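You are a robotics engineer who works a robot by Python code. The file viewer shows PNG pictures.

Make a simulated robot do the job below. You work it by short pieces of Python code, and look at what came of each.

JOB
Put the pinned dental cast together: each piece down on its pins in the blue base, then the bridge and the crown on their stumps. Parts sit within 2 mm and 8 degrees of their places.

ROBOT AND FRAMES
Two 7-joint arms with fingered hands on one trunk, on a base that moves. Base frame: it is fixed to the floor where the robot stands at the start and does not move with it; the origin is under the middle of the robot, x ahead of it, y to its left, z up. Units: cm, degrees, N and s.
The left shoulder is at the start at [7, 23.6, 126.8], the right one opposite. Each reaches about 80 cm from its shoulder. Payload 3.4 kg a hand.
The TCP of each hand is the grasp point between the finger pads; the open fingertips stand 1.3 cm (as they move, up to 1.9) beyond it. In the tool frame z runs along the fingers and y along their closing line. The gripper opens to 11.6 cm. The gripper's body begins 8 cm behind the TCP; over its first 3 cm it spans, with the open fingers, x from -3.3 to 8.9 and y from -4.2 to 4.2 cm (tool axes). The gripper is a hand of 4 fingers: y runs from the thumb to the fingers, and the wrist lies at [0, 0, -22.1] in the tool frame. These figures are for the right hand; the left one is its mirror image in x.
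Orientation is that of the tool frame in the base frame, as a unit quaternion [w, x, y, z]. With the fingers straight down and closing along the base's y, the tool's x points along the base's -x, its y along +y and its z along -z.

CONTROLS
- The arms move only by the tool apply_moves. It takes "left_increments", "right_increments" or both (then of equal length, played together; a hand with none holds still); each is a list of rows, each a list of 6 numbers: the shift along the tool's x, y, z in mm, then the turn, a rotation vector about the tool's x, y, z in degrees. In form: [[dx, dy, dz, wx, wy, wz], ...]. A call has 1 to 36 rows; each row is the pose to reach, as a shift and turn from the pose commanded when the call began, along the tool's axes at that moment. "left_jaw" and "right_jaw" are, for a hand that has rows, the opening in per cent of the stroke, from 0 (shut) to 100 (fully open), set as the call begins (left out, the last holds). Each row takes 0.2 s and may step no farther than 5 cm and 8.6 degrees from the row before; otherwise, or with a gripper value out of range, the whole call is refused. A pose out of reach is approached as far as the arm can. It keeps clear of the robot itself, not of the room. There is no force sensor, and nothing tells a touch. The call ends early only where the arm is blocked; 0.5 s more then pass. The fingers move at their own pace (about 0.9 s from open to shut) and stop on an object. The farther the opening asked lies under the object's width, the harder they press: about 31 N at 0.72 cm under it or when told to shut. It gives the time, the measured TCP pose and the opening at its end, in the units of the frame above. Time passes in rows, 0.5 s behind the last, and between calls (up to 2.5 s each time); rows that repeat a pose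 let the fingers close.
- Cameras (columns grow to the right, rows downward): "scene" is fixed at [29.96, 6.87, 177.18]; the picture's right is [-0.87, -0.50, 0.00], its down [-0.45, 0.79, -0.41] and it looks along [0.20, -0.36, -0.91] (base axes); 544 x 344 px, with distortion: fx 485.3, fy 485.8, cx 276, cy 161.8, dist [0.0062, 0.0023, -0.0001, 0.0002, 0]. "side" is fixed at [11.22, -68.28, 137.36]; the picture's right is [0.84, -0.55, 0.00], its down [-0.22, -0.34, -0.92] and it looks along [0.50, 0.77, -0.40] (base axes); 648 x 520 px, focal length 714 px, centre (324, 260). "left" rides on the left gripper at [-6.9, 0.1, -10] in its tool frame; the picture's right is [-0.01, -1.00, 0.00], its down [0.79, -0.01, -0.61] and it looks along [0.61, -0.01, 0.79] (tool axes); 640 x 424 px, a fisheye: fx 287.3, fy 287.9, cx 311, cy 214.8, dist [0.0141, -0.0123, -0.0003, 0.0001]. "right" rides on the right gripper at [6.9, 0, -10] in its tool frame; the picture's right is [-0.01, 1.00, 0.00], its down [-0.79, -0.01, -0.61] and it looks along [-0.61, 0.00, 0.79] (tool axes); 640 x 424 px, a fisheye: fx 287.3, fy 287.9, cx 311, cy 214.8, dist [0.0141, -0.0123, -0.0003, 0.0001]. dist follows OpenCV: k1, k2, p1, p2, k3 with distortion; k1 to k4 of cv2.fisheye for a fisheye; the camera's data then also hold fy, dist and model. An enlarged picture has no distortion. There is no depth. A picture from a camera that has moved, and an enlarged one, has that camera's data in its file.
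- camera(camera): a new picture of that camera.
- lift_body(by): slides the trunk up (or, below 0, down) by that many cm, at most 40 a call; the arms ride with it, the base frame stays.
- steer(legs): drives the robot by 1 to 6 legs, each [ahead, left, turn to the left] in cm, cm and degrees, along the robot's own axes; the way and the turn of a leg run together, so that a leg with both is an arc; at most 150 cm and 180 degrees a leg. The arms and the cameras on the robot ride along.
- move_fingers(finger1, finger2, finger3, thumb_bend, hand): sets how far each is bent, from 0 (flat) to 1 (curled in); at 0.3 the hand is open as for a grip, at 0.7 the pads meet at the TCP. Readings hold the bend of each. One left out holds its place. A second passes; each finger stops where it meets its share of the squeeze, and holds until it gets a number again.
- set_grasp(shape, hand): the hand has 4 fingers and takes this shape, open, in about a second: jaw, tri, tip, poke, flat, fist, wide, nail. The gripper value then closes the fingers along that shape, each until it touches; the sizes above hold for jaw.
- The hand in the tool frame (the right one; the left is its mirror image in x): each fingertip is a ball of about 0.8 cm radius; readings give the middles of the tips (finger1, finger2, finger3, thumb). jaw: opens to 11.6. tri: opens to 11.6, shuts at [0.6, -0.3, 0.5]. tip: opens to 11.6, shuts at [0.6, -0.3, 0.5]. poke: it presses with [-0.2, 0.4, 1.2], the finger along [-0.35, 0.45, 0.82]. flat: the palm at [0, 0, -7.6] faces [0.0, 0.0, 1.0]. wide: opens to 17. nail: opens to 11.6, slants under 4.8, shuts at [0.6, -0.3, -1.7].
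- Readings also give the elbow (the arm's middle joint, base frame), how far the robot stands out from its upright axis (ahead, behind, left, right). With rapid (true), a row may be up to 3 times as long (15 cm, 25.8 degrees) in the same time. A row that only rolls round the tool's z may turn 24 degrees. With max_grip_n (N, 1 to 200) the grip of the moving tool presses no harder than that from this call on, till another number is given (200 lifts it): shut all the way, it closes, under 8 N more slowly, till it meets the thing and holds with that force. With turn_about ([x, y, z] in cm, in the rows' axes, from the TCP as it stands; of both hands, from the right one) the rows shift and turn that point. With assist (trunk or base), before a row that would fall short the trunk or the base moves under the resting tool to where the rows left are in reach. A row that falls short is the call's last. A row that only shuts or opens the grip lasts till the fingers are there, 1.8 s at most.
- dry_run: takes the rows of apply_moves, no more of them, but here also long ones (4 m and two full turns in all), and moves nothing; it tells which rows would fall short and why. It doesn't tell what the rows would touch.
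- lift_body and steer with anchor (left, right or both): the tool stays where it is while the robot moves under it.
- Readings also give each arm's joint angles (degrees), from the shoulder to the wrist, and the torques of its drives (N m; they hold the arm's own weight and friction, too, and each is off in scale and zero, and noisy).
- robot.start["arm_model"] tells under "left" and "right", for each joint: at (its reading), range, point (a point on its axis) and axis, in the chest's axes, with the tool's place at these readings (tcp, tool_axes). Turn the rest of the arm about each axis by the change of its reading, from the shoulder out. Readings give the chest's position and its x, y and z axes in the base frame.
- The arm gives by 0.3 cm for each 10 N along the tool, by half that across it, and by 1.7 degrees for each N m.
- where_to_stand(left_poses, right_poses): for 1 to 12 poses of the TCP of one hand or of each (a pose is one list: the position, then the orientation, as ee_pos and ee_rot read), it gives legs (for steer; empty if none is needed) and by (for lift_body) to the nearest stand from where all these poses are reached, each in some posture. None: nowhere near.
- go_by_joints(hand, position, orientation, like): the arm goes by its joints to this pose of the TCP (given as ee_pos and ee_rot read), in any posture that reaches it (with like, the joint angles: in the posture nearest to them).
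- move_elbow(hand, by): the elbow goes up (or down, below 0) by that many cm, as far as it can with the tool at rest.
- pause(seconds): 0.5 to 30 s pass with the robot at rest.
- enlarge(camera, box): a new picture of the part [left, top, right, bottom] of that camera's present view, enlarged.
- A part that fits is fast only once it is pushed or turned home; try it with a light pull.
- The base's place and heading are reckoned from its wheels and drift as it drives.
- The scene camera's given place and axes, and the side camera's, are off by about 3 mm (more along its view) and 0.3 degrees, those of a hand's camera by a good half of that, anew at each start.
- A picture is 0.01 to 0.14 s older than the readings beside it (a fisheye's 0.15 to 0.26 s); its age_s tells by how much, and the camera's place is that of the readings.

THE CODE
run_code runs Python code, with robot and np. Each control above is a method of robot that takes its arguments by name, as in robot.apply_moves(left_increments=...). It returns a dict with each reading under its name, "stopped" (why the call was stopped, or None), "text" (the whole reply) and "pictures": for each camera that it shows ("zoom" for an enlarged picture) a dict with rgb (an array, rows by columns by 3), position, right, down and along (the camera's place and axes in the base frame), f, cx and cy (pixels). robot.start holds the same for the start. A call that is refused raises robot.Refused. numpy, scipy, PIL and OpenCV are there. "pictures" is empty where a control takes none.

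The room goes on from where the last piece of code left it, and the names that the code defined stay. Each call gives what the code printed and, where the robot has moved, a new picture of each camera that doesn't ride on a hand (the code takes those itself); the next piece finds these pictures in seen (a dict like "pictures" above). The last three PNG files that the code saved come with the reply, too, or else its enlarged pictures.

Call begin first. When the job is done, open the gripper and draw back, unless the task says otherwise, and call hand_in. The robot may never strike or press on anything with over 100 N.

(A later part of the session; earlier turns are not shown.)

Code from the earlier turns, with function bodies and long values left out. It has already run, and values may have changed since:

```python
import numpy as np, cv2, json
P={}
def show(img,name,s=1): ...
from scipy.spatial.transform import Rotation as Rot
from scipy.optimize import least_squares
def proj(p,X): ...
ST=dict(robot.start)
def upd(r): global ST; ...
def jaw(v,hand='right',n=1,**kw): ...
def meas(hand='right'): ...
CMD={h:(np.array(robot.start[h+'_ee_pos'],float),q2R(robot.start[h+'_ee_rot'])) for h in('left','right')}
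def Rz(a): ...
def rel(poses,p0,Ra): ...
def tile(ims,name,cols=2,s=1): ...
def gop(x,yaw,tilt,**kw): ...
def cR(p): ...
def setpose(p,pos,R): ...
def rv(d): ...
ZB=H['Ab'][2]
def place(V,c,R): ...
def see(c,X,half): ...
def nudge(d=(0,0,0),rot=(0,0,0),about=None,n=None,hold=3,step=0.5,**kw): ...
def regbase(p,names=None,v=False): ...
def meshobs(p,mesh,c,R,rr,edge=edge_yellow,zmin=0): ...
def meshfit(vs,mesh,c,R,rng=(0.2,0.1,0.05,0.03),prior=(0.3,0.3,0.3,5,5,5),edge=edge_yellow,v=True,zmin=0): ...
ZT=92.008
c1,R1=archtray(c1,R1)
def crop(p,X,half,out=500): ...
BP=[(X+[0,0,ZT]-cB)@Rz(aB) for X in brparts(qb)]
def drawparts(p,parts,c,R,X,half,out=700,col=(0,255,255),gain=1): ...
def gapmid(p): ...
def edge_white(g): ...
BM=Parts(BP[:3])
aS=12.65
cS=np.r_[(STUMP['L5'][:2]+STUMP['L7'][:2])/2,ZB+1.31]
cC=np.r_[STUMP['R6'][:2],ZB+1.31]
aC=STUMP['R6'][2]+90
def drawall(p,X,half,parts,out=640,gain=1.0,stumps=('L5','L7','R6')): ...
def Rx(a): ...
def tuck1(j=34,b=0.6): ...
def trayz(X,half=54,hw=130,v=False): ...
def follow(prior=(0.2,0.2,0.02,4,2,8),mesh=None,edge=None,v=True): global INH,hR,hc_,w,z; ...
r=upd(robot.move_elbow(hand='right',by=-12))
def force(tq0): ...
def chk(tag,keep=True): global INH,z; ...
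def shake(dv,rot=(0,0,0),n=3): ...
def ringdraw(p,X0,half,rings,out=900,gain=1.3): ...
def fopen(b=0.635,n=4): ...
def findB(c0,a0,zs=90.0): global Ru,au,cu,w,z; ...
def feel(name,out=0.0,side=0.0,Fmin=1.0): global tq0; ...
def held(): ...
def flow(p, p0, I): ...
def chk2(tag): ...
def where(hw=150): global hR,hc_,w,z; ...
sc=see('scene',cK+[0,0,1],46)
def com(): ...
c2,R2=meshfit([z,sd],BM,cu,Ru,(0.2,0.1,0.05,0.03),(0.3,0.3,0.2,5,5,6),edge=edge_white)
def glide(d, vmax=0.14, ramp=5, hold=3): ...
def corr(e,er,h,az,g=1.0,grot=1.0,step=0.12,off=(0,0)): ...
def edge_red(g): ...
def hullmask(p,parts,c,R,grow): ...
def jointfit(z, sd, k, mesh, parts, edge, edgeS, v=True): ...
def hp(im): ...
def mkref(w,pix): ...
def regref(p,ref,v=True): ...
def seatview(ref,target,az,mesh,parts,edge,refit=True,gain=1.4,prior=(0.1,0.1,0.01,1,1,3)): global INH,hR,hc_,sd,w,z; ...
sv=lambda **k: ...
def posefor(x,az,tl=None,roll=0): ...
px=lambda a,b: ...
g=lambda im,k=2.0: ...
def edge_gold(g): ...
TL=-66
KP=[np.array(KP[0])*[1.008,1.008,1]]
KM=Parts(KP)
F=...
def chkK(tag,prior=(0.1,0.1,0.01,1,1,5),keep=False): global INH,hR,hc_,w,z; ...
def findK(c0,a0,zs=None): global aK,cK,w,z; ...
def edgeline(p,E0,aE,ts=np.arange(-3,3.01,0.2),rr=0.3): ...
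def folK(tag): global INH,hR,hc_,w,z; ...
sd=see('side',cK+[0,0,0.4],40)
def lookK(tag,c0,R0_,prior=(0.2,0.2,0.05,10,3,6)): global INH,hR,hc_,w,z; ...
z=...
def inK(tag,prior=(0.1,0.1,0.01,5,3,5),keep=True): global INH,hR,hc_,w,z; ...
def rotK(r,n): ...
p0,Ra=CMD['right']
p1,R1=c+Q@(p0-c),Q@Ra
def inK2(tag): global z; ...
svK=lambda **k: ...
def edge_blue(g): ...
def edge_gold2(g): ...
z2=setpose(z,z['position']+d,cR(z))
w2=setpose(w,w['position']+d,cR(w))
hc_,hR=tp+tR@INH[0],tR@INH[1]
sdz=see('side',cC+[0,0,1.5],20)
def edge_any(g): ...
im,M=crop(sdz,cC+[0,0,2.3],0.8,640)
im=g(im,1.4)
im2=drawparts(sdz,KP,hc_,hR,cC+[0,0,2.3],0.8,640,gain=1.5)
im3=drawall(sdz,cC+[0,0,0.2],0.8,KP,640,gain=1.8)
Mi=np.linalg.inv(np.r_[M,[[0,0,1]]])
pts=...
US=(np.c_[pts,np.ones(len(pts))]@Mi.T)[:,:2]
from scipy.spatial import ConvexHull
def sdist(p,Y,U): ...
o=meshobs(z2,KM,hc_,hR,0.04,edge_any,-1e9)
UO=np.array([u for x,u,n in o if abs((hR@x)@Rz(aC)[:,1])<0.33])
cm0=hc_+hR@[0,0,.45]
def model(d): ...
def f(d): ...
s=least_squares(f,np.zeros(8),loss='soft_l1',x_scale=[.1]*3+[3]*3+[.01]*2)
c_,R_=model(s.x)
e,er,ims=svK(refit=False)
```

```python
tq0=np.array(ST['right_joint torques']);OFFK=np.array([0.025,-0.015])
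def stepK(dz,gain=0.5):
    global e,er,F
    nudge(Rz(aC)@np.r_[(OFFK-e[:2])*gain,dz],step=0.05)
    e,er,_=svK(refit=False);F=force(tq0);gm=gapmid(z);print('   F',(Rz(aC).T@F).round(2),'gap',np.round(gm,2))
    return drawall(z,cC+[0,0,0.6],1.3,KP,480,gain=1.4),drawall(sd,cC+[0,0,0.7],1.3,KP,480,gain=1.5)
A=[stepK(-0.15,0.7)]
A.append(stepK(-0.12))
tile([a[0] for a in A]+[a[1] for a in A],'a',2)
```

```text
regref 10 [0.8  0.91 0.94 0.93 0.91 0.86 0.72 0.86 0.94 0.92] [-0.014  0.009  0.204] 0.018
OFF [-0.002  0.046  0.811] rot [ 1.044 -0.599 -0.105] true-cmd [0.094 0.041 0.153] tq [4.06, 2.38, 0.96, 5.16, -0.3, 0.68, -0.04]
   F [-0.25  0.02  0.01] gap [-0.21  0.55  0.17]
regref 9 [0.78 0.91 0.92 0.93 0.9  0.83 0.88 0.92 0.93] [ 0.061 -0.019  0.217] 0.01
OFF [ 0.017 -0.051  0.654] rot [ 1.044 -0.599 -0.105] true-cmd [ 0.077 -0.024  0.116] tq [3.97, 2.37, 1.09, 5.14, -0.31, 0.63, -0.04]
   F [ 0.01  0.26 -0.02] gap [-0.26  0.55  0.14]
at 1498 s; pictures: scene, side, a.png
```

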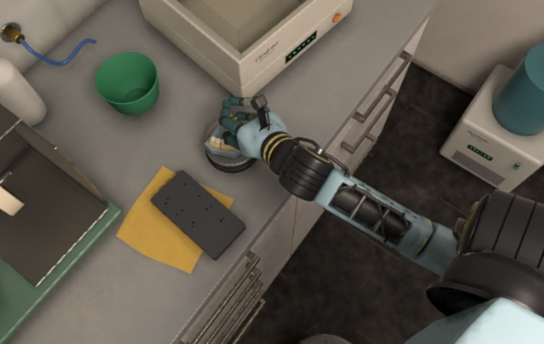

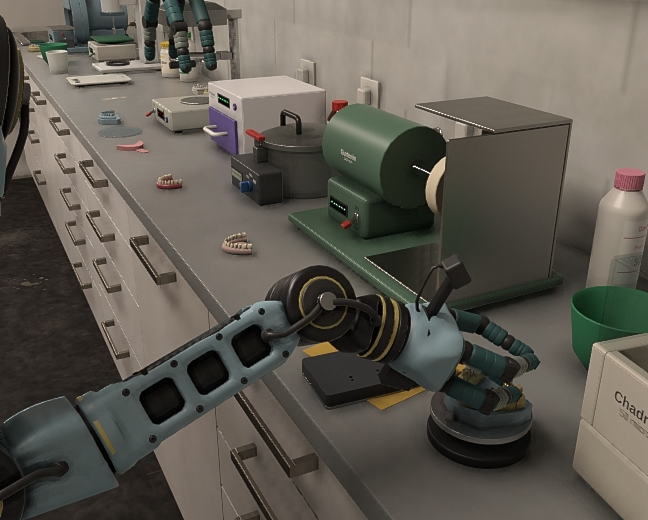

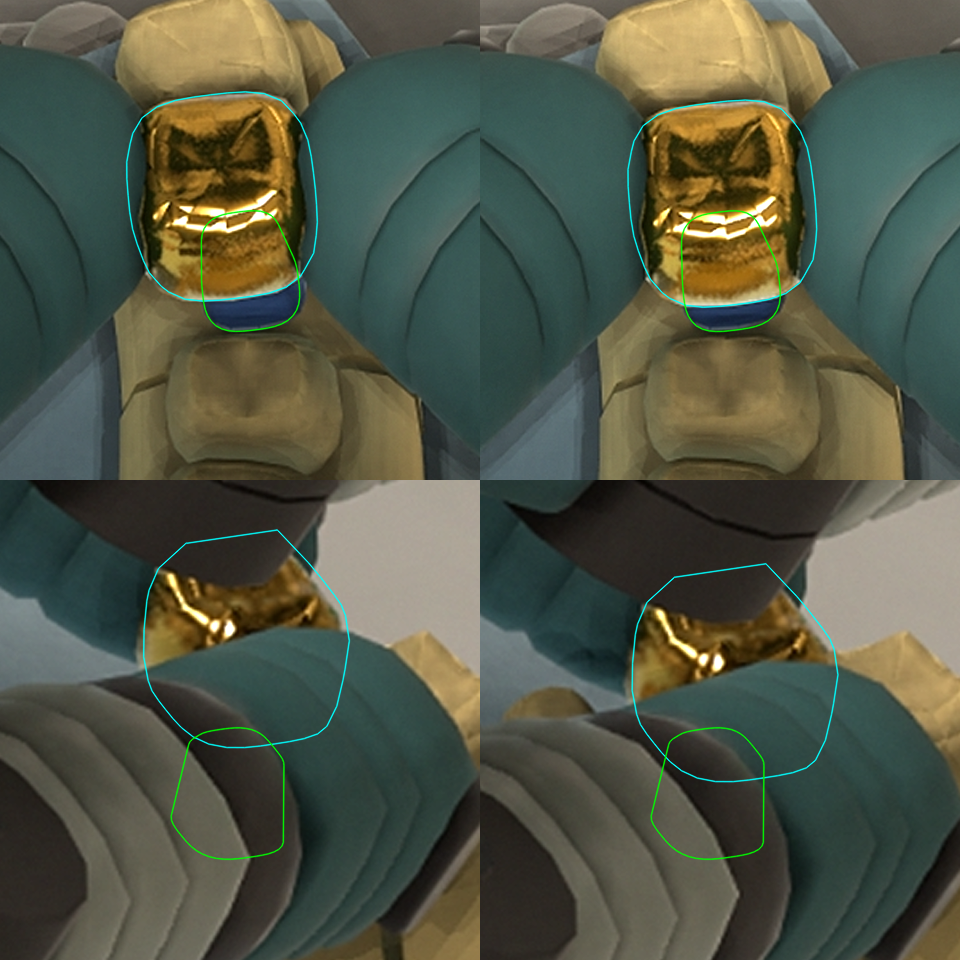

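```python
A=[]
for i in range(3):
    A.append(stepK(-0.09,0.4))
    if np.linalg.norm(F)>1.2: break
tile([a[0] for a in A]+[a[1] for a in A],'a',len(A))
```

```text
regref 9 [0.77 0.9  0.93 0.94 0.9  0.85 0.84 0.91 0.92] [ 0.069 -0.017  0.218] 0.011
OFF [ 0.044 -0.071  0.595] rot [ 1.044 -0.599 -0.105] true-cmd [ 0.087 -0.064  0.147] tq [3.99, 2.52, 1.04, 5.15, -0.31, 0.65, -0.04]
   F [-0.13  0.23 -0.02] gap [-0.26  0.55  0.14]
regref 9 [0.71 0.87 0.92 0.92 0.89 0.81 0.85 0.91 0.9 ] [0.077 0.003 0.234] 0.028
OFF [ 0.022 -0.047  0.491] rot [ 1.044 -0.599 -0.105] true-cmd [ 0.074 -0.058  0.133] tq [3.97, 2.4, 1.04, 5.16, -0.28, 0.64, -0.04]
   F [ 0.03  0.17 -0.02] gap [-0.26  0.59  0.16]
regref 9 [0.67 0.87 0.9  0.93 0.89 0.84 0.73 0.85 0.91] [0.002 0.005 0.231] 0.01
OFF [0.069 0.046 0.398] rot [ 1.044 -0.599 -0.105] true-cmd [0.144 0.002 0.13 ] tq [3.93, 2.42, 1.02, 5.19, -0.34, 0.64, -0.04]
   F [ 0.26  0.25 -0.16] gap [-0.26  0.55  0.15]
at 1504 s; pictures: scene, side, a.png
```

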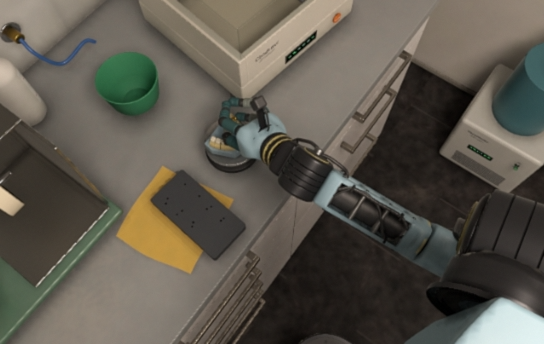

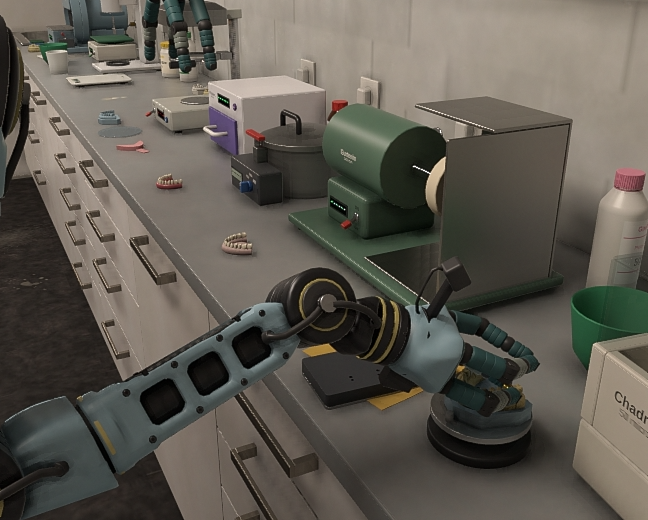

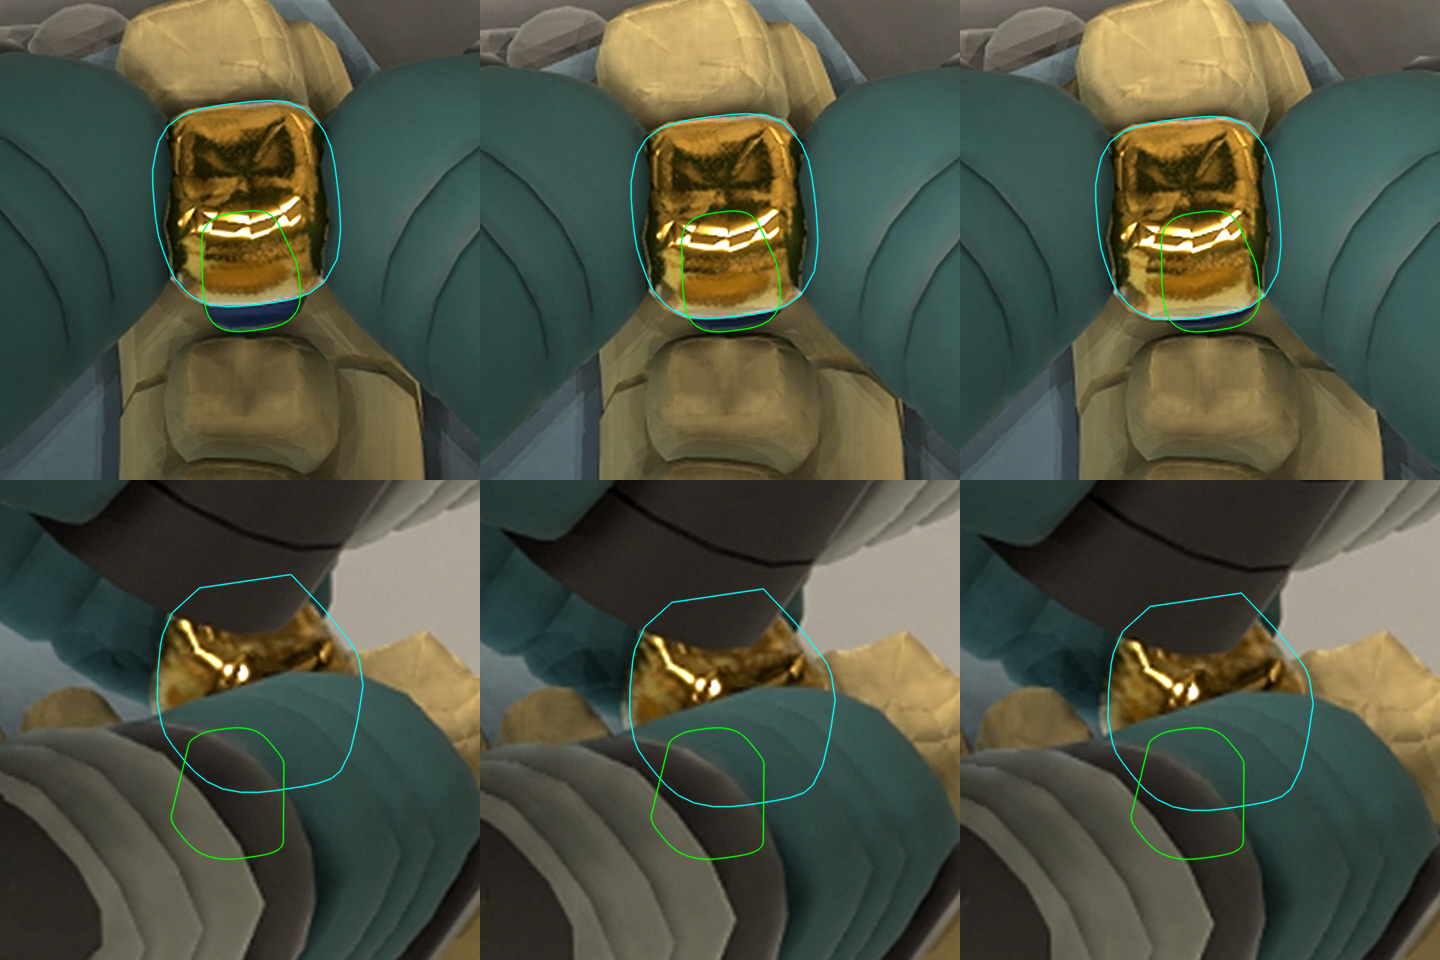

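```python
A=[]
for i in range(6):
    A.append(stepK(-0.09,0.3))
    if F[2]>1.5 or np.linalg.norm(F)>2.5: break
A=A[-3:]
tile([a[0] for a in A]+[a[1] for a in A],'a',len(A))
```

```text
regref 9 [0.75 0.9  0.91 0.91 0.88 0.81 0.82 0.83 0.89] [0.021 0.016 0.256] 0.012
OFF [ 0.028 -0.053  0.364] rot [ 1.044 -0.599 -0.105] true-cmd [ 0.091 -0.064  0.186] tq [4.0, 2.22, 1.06, 5.16, -0.3, 0.64, -0.04]
   F [ 0.07  0.15 -0.03] gap [-0.22  0.55  0.17]
regref 9 [0.69 0.88 0.89 0.89 0.87 0.79 0.81 0.79 0.92] [-0.118  0.06   0.221] 0.026
OFF [ 0.012 -0.033  0.259] rot [ 1.044 -0.599 -0.105] true-cmd [ 0.08  -0.051  0.171] tq [3.95, 2.16, 1.04, 5.14, -0.3, 0.63, -0.04]
   F [ 0.19  0.13 -0.01] gap [-0.22  0.59  0.19]
regref 9 [0.68 0.88 0.91 0.9  0.88 0.79 0.79 0.73 0.88] [0.018 0.181 0.227] 0.041
OFF [-0.012 -0.008  0.174] rot [ 1.044 -0.599 -0.105] true-cmd [ 0.06  -0.023  0.176] tq [3.72, 2.27, 0.9, 4.9, -0.26, 0.54, -0.03]
   F [0.19 0.12 0.51] gap [-0.22  0.59  0.19]
regref 9 [0.66 0.87 0.9  0.89 0.87 0.79 0.79 0.74 0.88] [0.02  0.176 0.218] 0.039
OFF [ 0.005 -0.019  0.135] rot [ 1.044 -0.599 -0.105] true-cmd [ 0.063 -0.033  0.227] tq [3.57, 2.09, 0.95, 4.77, -0.25, 0.49, -0.01]
   F [0.31 0.19 0.74] gap [-0.22  0.58  0.18]
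regref 8 [0.84 0.9  0.88 0.87 0.76 0.81 0.67 0.87] [-0.029  0.127  0.209] 0.035
OFF [-0.011 -0.002  0.046] rot [ 1.044 -0.599 -0.105] true-cmd [ 0.047 -0.011  0.229] tq [2.4, 1.82, 0.47, 3.71, 0.01, 0.07, -0.01]
   F [ 1.02 -0.01  2.99] gap [-0.22  0.55  0.17]
at 1513 s; pictures: scene, side, a.png
```

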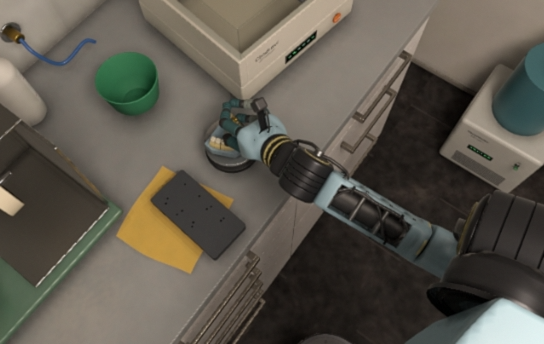

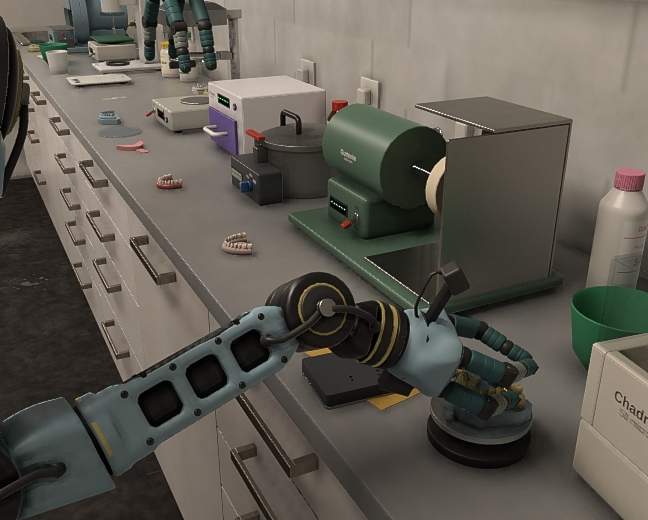

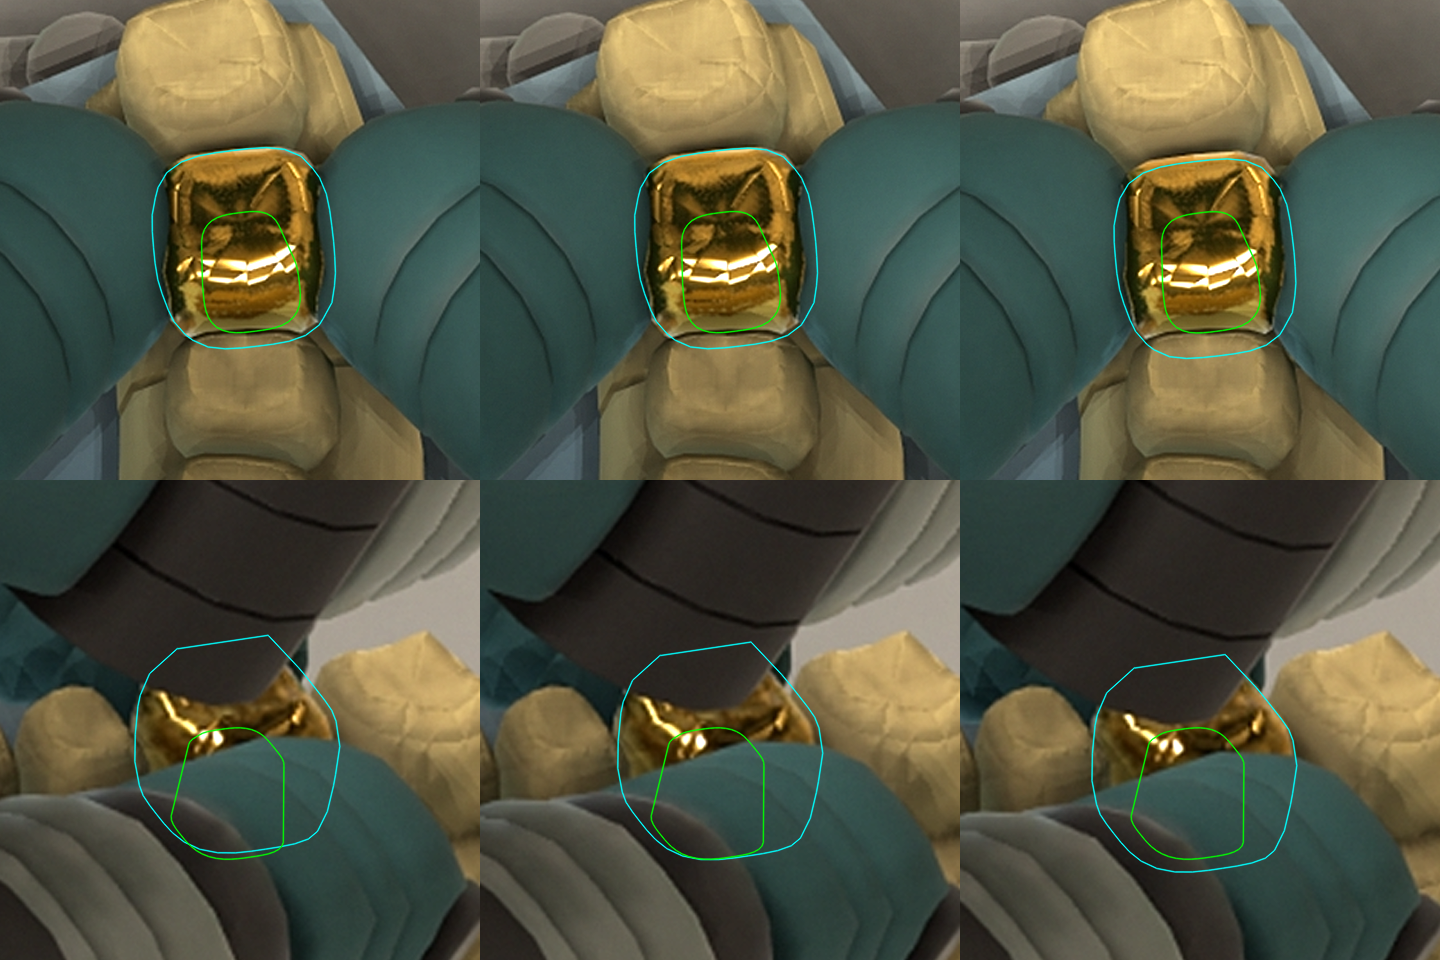

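```python
nudge([0,0,0.07],step=0.04)
jaw(14,n=5,max_grip_n=3)
e,er,ims=svK(refit=False);print('F',force(tq0),gapmid(z))
nudge([0,0,1.0],step=0.15)
nudge([0,0,2.5],step=0.5)
jaw(40,n=3)
upd(robot.pause(seconds=0.7))
w,det=regbase(see('right',np.array([58.0,-26.0,ZB]),125),v=True);z=setpose(see('right',cC+[0,0,0.6],54),w['position'],cR(w))
sd=see('side',cC+[0,0,0.5],40)
hc_,hR=cC,Rz(aC)
ims+= [drawall(z,cC+[0,0,0.6],2.0,KP,640,gain=1.3,stumps=()),drawall(sd,cC+[0,0,0.5],2.8,KP,640,gain=1.3,stumps=())]
tile(ims,'a',2)
```

```text
regref 10 [0.64 0.82 0.89 0.89 0.87 0.81 0.93 0.79 0.78 0.9 ] [-0.022  0.128  0.201] 0.023
OFF [ 0.01  -0.01  -0.012] rot [ 1.14  -0.589 -0.044] true-cmd [ 0.064 -0.027  0.101] tq [4.09, 2.23, 1.02, 5.16, -0.29, 0.63, -0.05]
F [-0.031  0.116  0.015] (np.float64(-0.6200000000000339), np.float64(0.5049999999999422), np.float64(-0.05750000000004585))
regbase holes 0 line 0 edge 115 [-0.064 -0.044  0.046 -0.053 -0.03   0.041]
at 1522 s; pictures: scene, side, a.png
```

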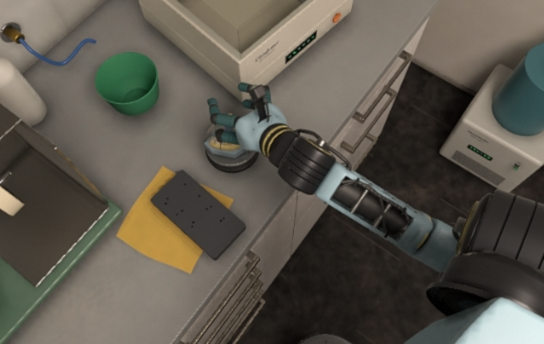

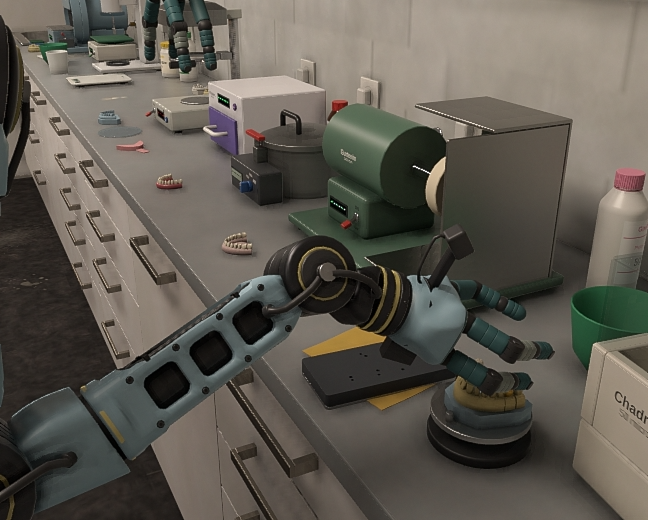

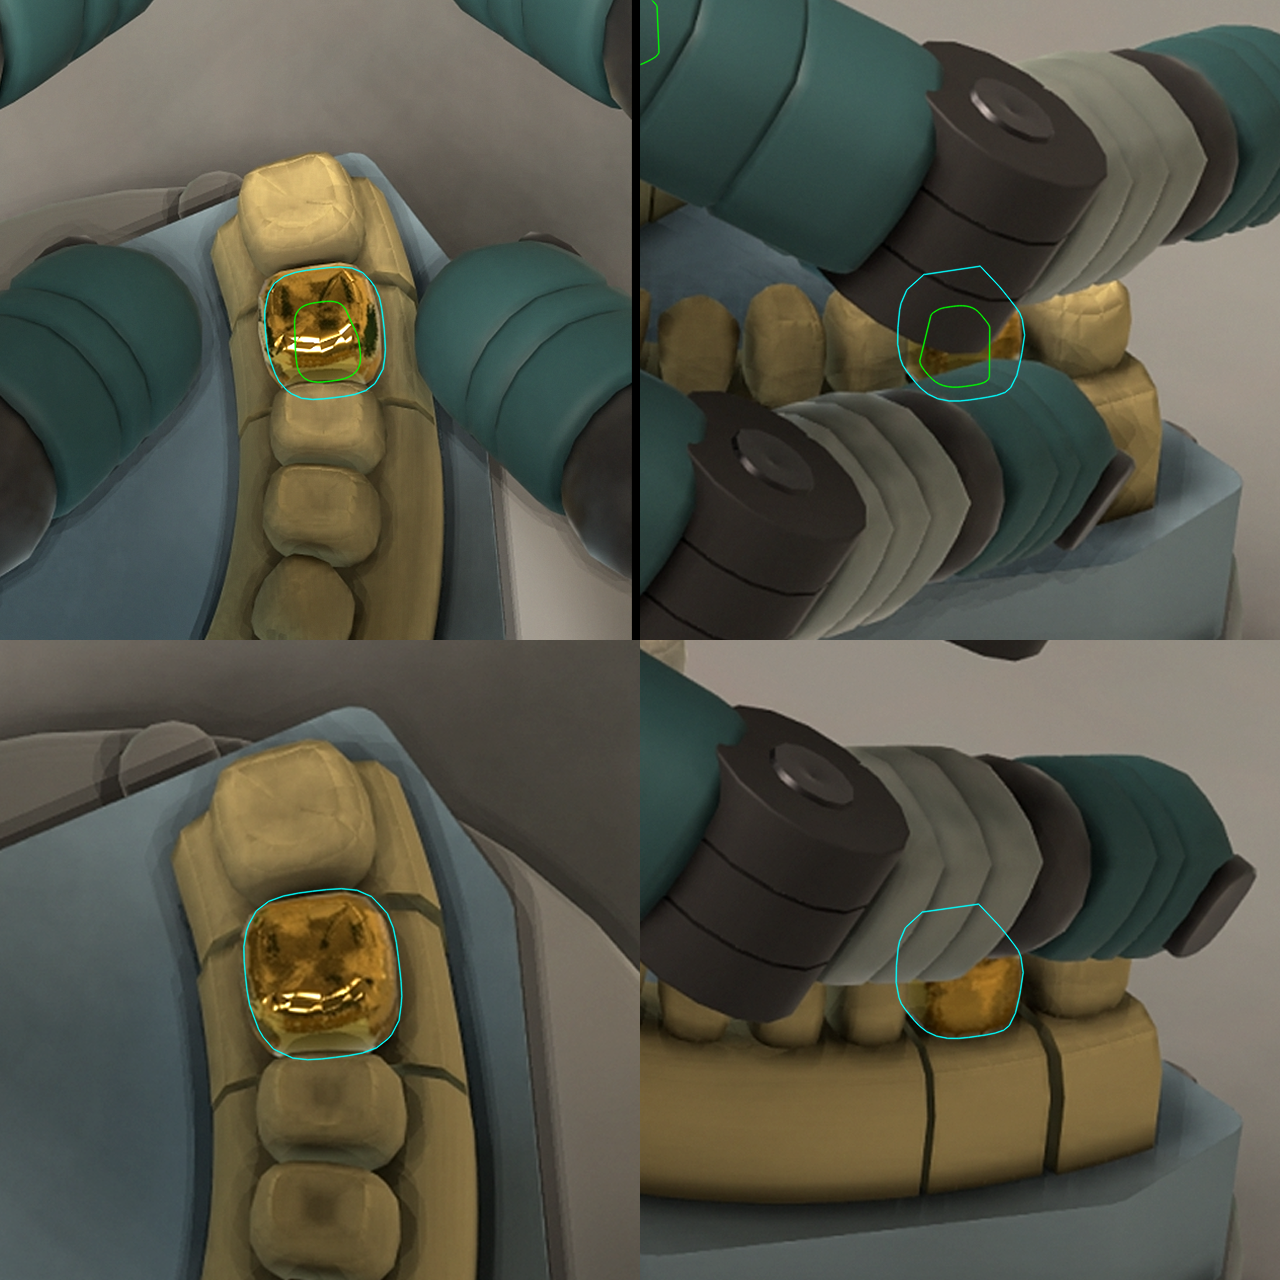

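```python
gop([57.5,-24.5,104],180-15,TL,step=1.0,hold=1)
jaw(70,n=3)
upd(robot.pause(seconds=0.8))
XC=np.array([58.3,-25.5,96.5])
w,det=regbase(see('right',XC,95),v=True)
zb=setpose(see('right',cS+[0,0,.4],54),w['position'],cR(w));zc=setpose(see('right',cC+[0,0,.4],54),w['position'],cR(w))
sd=see('side',XC,54)
cb,Rb=meshfit([zb,sd],BM,cS,Rz(aS),(0.1,0.05,0.03),(0.3,0.3,0.3,5,5,5),edge=edge_white);print('bridge',Rz(aS).T@(cb-cS),np.degrees(Rot.from_matrix(Rz(aS).T@Rb).as_rotvec()))
show(np.clip(w['rgb']*1.2,0,255).astype(np.uint8),'a',1.5)
i1=drawparts(sd,BP[:3],cS,Rz(aS),cS+[0,0,.4],2.0,600,gain=1.2);i2=drawparts(sd,KP,cC,Rz(aC),cC+[0,0,.4],2.0,600,gain=1.2)
i3=drawparts(zb,BP[:3],cS,Rz(aS),cS+[0,0,.4],2.0,600,gain=1.2);i4=drawparts(zc,KP,cC,Rz(aC),cC+[0,0,.4],2.0,600,gain=1.2)
tile([i1,i2,i3,i4],'b');show(sd['rgb'],'c',1.6)
```

```text
right at [ 57.94 -24.48 105.94] err [0.111 0.082 0.009] [-0.066  0.135  0.144] q [-17.2, 20.2, 2.2, 134.6, -9.7, -56.8, 121.4]
regbase holes 0 line 0 edge 146 [ 0.107 -0.055 -0.17   0.12  -0.885  0.067]
meshfit [(157, 0.01, 0.01), (110, 0.012, 0.012)]
bridge [-0.094 -0.049  0.005] [-0.686 -0.179 -0.221]
at 1526 s; pictures: scene, side, a.png, b.png, c.png
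```

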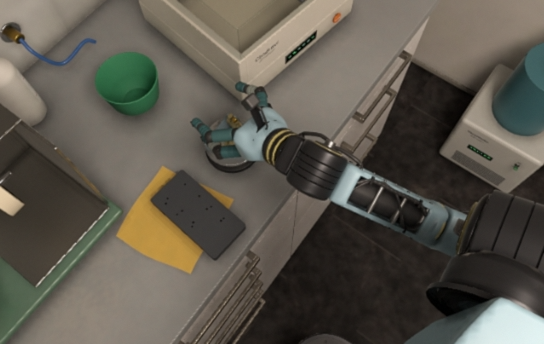

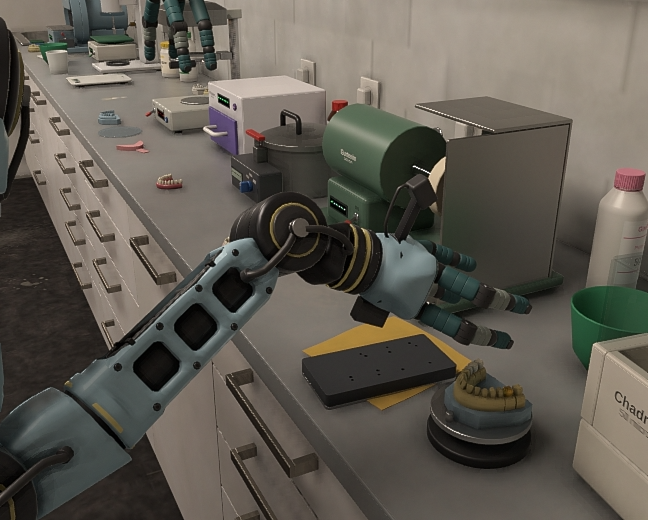

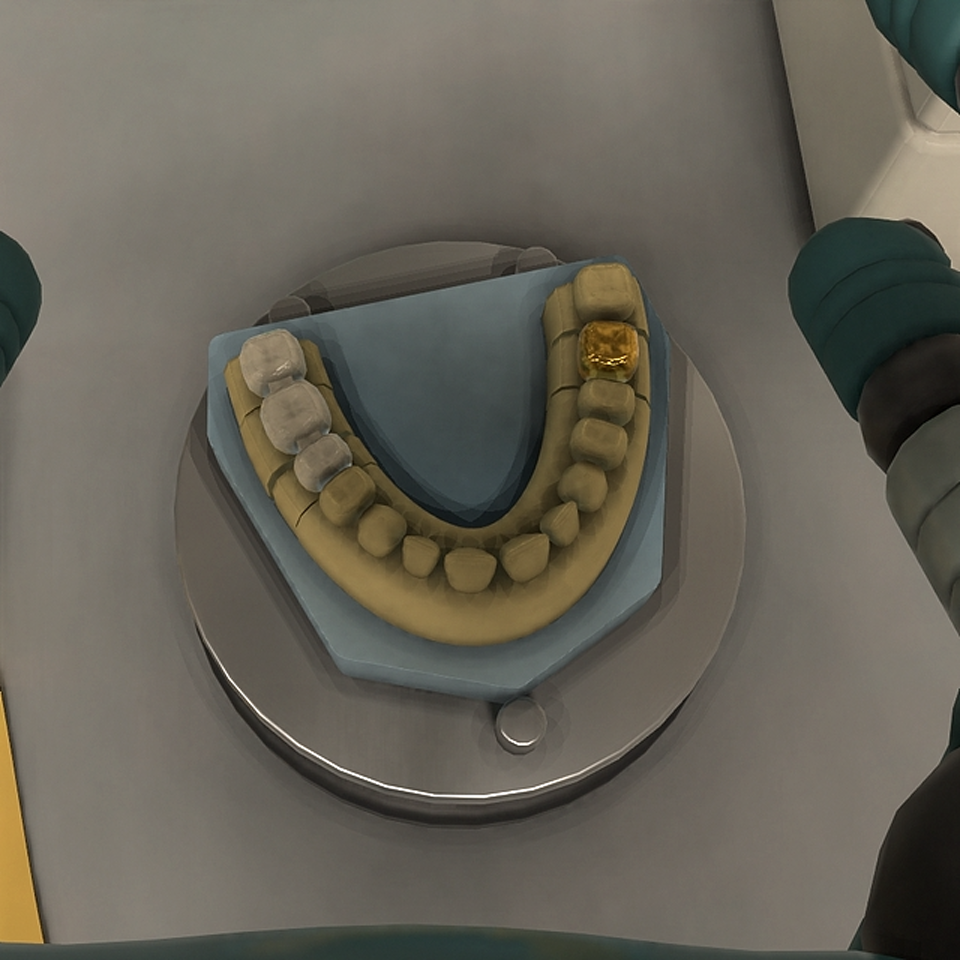

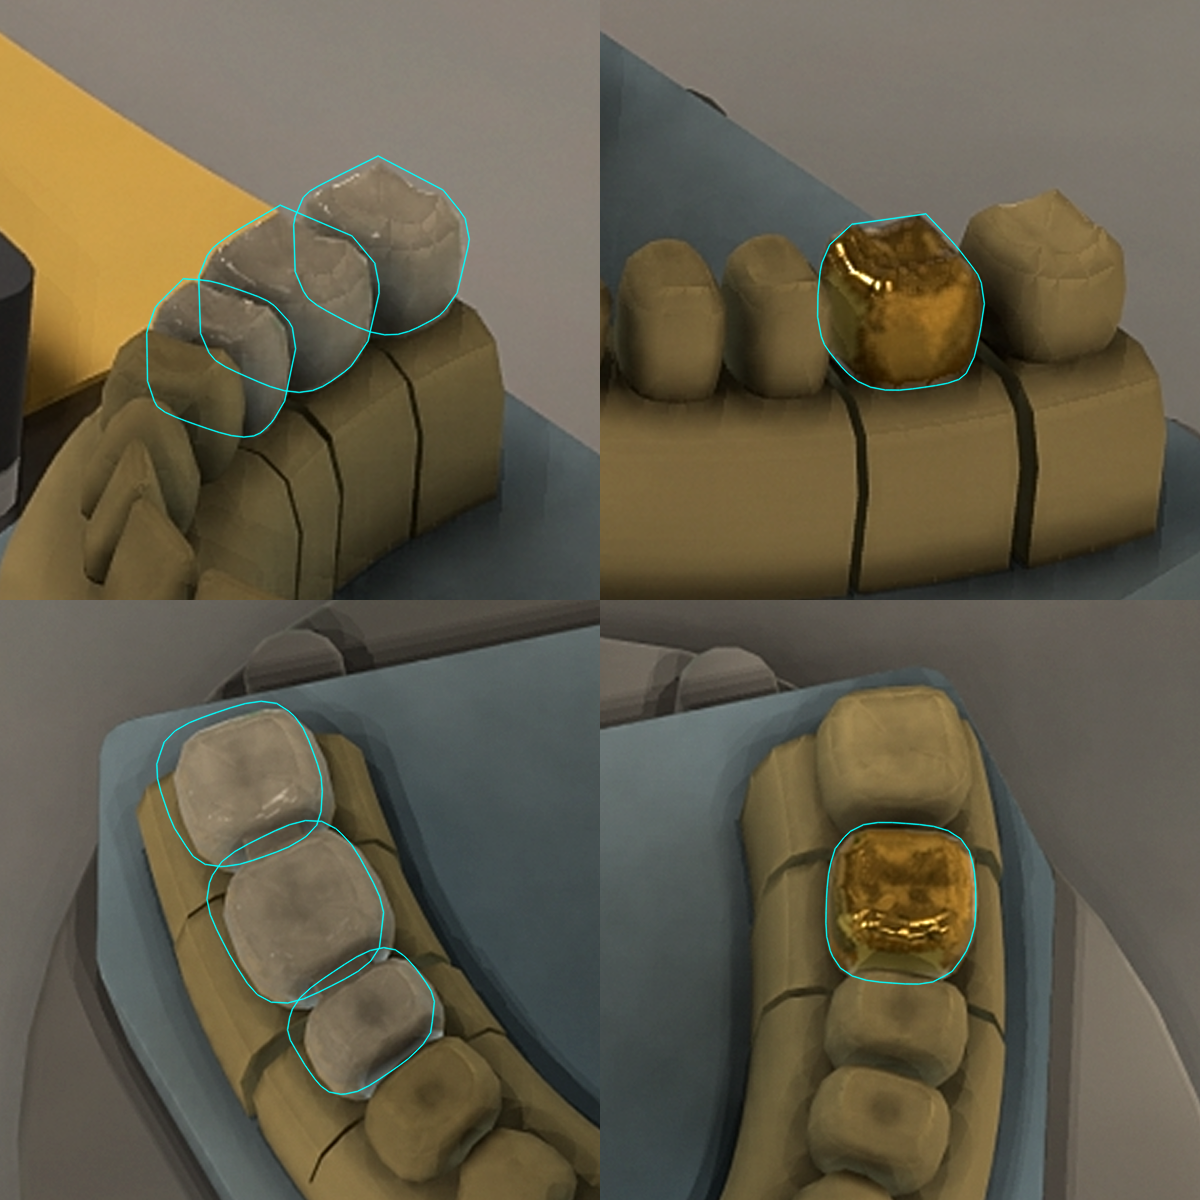

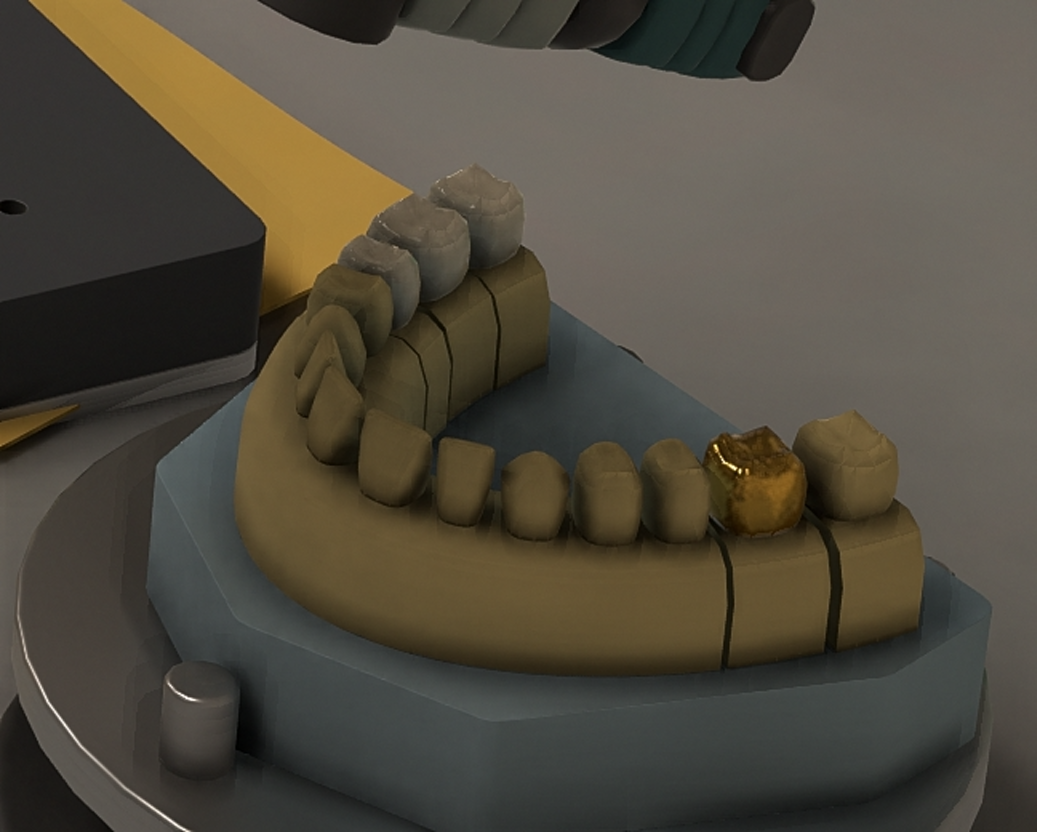

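```python
views=[k for k in P if k.startswith('cr_') and k!='cr_sd'];ims=[]
c0=np.array([53.518,-9.278,ZT])
for k in views:
    p=P[k]
    # locate the crown in this stored view (the tray has shifted about 2 mm since)
    c,R=meshfit([p],KM,c0,Rz(-15),(0.35,0.2,0.1,0.05,0.03),(0.5,0.5,0.002,0.1,0.1,10),edge=edge_gold,v=False)
    o=meshobs(p,KM,c,R,0.04,edge_gold);X,U,N=[np.array(a) for a in zip(*o)]
    f=lambda d:((proj(p,place(X*[d[3],d[4],1],c+[d[0],d[1],0],Rz(d[2])@R))-U)*N).sum(1)/0.006
    s=least_squares(f,[0,0,0,1,1],loss='cauchy');sg=np.sqrt(np.diag(np.linalg.inv(s.jac.T@s.jac)))
    v=c+[0,0,.4]-p['position'];sz=np.array(KP[0]).max(0)[:2]*2
    print(k,'view az',round(np.degrees(np.arctan2(v[1],v[0]))),'elev',round(np.degrees(np.arcsin(-v[2]/np.linalg.norm(v)))),'dist',round(np.linalg.norm(v),1),'n',len(o),'size',s.x[3:]*sz,'+-',sg[3:].round(4),'az',round(np.degrees(np.arctan2(R[1,0],R[0,0]))+s.x[2],1))
    im,M=crop(p,c+[0,0,.45],0.9,420);im=g(im,1.8)
    for u in U: cv2.circle(im,tuple((M@np.r_[u,1]).astype(int)),1,(255,0,0),-1)
    ims.append(im)
tile(ims,'a',3)
```

```text
cr_top view az -32 elev 75 dist 14.1 n 91 size [0.963 0.962] +- [0.003 0.003] az -16.4
cr_xm view az -9 elev 47 dist 13.0 n 96 size [0.908 0.975] +- [0.005 0.004] az -15.1
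cr_top2 view az -32 elev 89 dist 12.6 n 88 size [0.973 0.957] +- [0.003 0.003] az -15.9
cr_yp view az -94 elev 41 dist 13.2 n 97 size [0.948 0.956] +- [0.004 0.008] az -16.5
cr_xp view az 168 elev 63 dist 12.6 n 86 size [0.99  0.969] +- [0.009 0.003] az -15.1
at 1526 s; pictures: a.png
```

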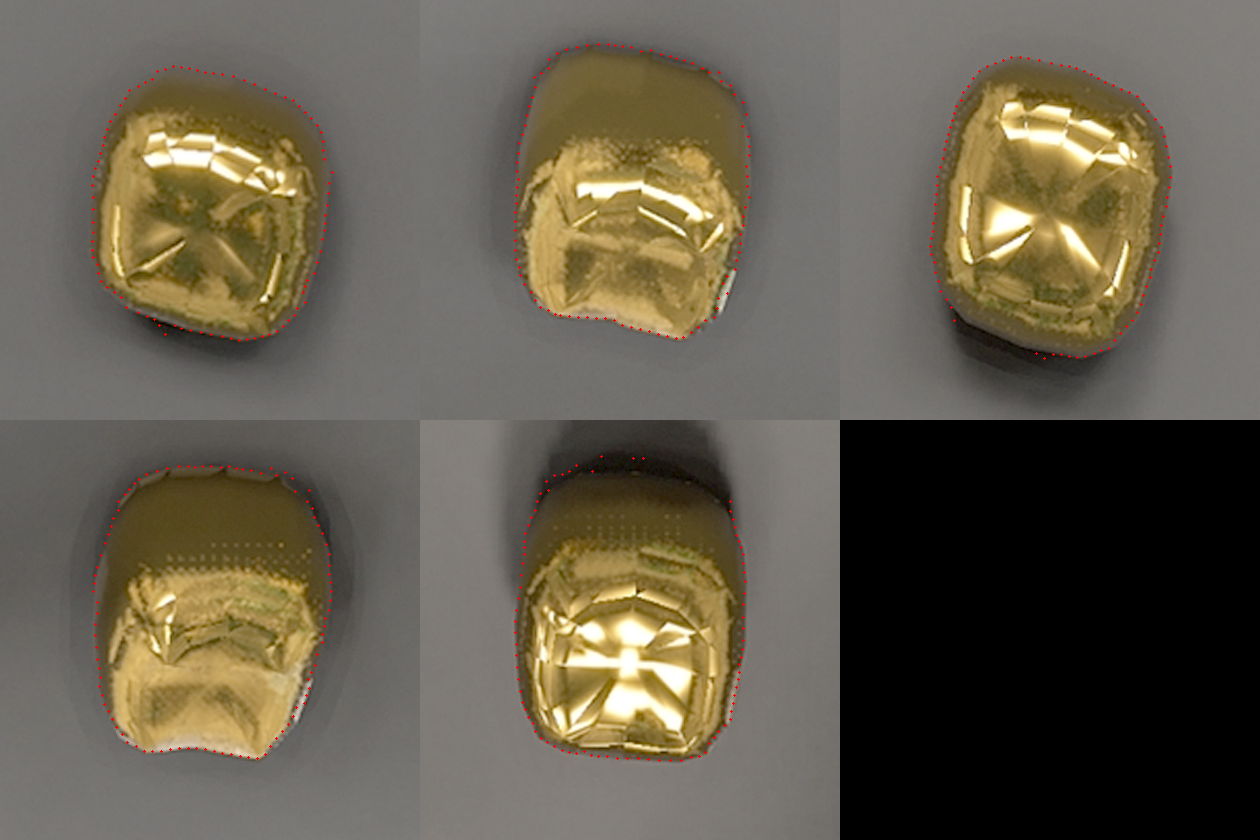

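```python
gop([55,-22,110],180-15,TL,step=1.5,hold=1)
p0,Ra=CMD['right'];p1,R1=posefor([50,-14,116],-15)
r=robot.dry_run(right_increments=rel([(p1,R1)],p0,Ra));print(r['text'][:200])
if 'every row is in reach' in r['text']: gop([50,-14,116],180-15,TL,step=1.5,hold=2)
jaw(100,n=5,max_grip_n=200)
upd(robot.pause(seconds=3))
sc=robot.camera(camera='scene')['pictures']['scene']['rgb'];si=robot.camera(camera='side')['pictures']['side']['rgb']
s0=robot.start['pictures']
tile([s0['scene']['rgb'],sc,s0['side']['rgb'],si],'a')
sd=see('side',XC,54);scz=see('scene',XC,46)
c1,R1=meshfit([sd,scz],BM,cS,Rz(aS),(0.15,0.08,0.04),(0.3,0.3,0.3,5,5,5),edge=edge_white);print('bridge',Rz(aS).T@(c1-cS),np.degrees(Rot.from_matrix(Rz(aS).T@R1).as_rotvec()))
c2,R2=meshfit([sd,zc],KM,cC,Rz(aC),(0.08,0.04),(0.3,0.3,0.3,5,5,5),edge=edge_any);print('crown',Rz(aC).T@(c2-cC),np.degrees(Rot.from_matrix(Rz(aC).T@R2).as_rotvec()))
tile([sd['rgb'],crop(scz,XC,5,648)[0]],'b')
print(ST['right_ee_pos'],ST['right_grip_width'],ST['left_ee_pos'],ST['left_grip_width'])
```

```text
!! off [ 0.651 -0.438 -1.191] [-0.141  0.305  0.086] time: 1527.2
left_ee_pos: [50.67, 29.88, 123.14]
left_ee_rot: [-0.001, 0.0, 1.0, 0.0]
left_grip_width: 11.59
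left_shape: jaw
left_bend: [0.3, 0.3, 0.3, 0.3]
left_fingertips: [[-1.92, 6.58, 0.46], [1.89, 6.62, 0.5], [1.83, -6.6, 0.54], [-1.9, -6.59, 0.46]]
left_joint angles: [111.4, 54.7, -86.9, 107.7, -71.5, 105.5, -34.1]
left_joint torques: [6.2, -0.05, 3.68, -1.23, 0.05, 0.01, 0.06]
left_elbow: 
Traceback (most recent call last):
  File "code210", line 1, in <module>
    gop([55,-22,110],180-15,TL,step=1.5,hold=1)
    ~~~^^^^^^^^^^^^^^^^^^^^^^^^^^^^^^^^^^^^^^^^
  File "code18", line 6, in gop
    R=ori(yaw,tilt);goto(np.array(x,float)-R@PIN,R,piv=PIN,**kw)
                    ~~~~^^^^^^^^^^^^^^^^^^^^^^^^^^^^^^^^^^^^^^^^
  File "code6", line 37, in goto
    e,ea=play(ps,hand,**kw)
         ~~~~^^^^^^^^^^^^^^
  File "code6", line 32, in play
    print('!! off',e,ea,r['text'][:400]);CMD[hand]=(pm,Rm);raise RuntimeError('move fell short')
                                                           ^^^^^^^^^^^^^^^^^^^^^^^^^^^^^^^^^^^^^
RuntimeError: move fell short
at 1527 s; pictures: scene, side
```

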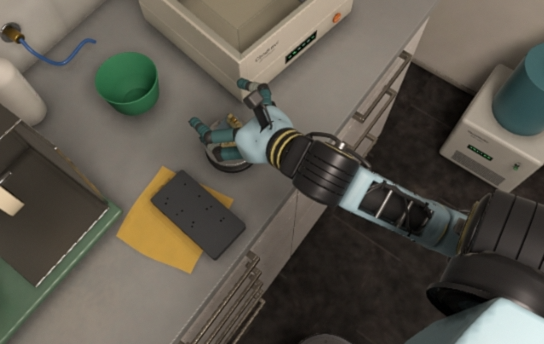

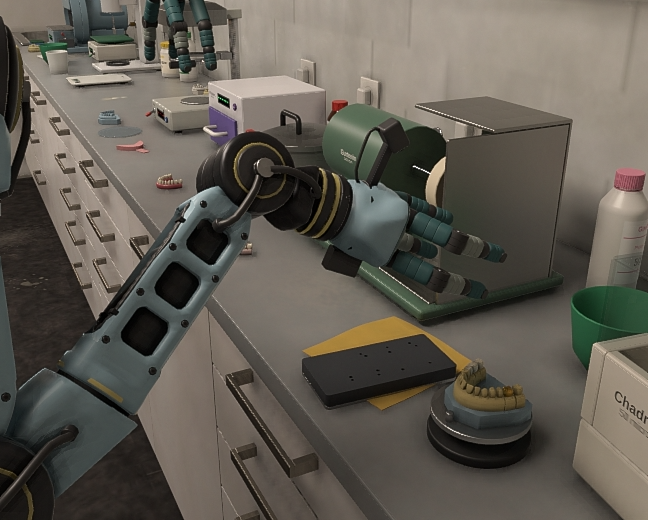

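```python
print(ST['stopped'],ST['right_joint angles'],ST['trunk travel left (down, up)']);print(ST['text'][-700:])
up=min(14,ST['trunk travel left (down, up)'][1]-1)
if up>2: upd(robot.lift_body(by=up))
CMD['right']=meas();CMD['left']=meas('left')
jaw(100,n=5,max_grip_n=200)
upd(robot.pause(seconds=3))
sc=robot.camera(camera='scene')['pictures']['scene']['rgb'];si=robot.camera(camera='side')['pictures']['side']['rgb']
s0=robot.start['pictures']
tile([s0['scene']['rgb'],sc,s0['side']['rgb'],si],'a')
sd=see('side',XC,54)
c1,R1=meshfit([sd,zb],BM,cS,Rz(aS),(0.15,0.08,0.04),(0.3,0.3,0.3,5,5,5),edge=edge_white);print('bridge',Rz(aS).T@(c1-cS),np.degrees(Rot.from_matrix(Rz(aS).T@R1).as_rotvec()))
c2,R2=meshfit([sd,zc],KM,cC,Rz(aC),(0.08,0.04),(0.3,0.3,0.3,5,5,5),edge=edge_any);print('crown',Rz(aC).T@(c2-cC),np.degrees(Rot.from_matrix(Rz(aC).T@R2).as_rotvec()))
zr=see('right',XC,60)
tile([sd['rgb'],zr['rgb']],'b')
print(ST['right_ee_pos'],ST['right_grip_width'],ST['left_ee_pos'],ST['left_grip_width'])
```

```text
None [-14.7, 20.0, 0.7, 144.0, -9.4, -68.3, 119.3] [-80.4, 13.6]
, 4.83, 0.44], [-2.02, 4.8, 0.5], [-1.92, -4.75, 0.39], [1.96, -4.85, 0.44]]
right_joint angles: [-14.7, 20.0, 0.7, 144.0, -9.4, -68.3, 119.3]
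right_joint torques: [3.22, 1.89, 1.51, 4.43, -0.38, 0.6, -0.06]
right_elbow: [11.24, -24.69, 104.24]
right hand out of reach, approached as far as the arm can: row 5 (row 5: joint 4 at its end (1 is at the shoulder); short by 1.4 cm and 0.0 degrees)
right joints allow a turn about the tool's z of: [60.0, -350.0]
trunk travel left (down, up): [-80.4, 13.6]
robot x, y, heading: [8.08, 7.79, -0.1]
stands out: [52.2, 26.3, 50.9, 39.2]
chest position: [8.32, 8.25, 129.62]
chest axes: [[1.0, -0.0006, -0.0019], [0.0006, 1.0, -0.0003], [0.0019, 0.0003, 1.0]]
meshfit [(116, 0.005, 0.008), (155, 0.011, 0.011)]
bridge [-0.096 -0.048  0.016] [-0.324  0.399 -0.211]
meshfit [(92, 0.006, 0.018), (90, -0.005, 0.017)]
crown [0.023 0.014 0.007] [ 2.482 -1.564 -0.367]
[55.95, -22.61, 123.34] 11.57 [50.71, 29.89, 135.79] 11.59
at 1534 s; pictures: scene, side, a.png, b.png
```

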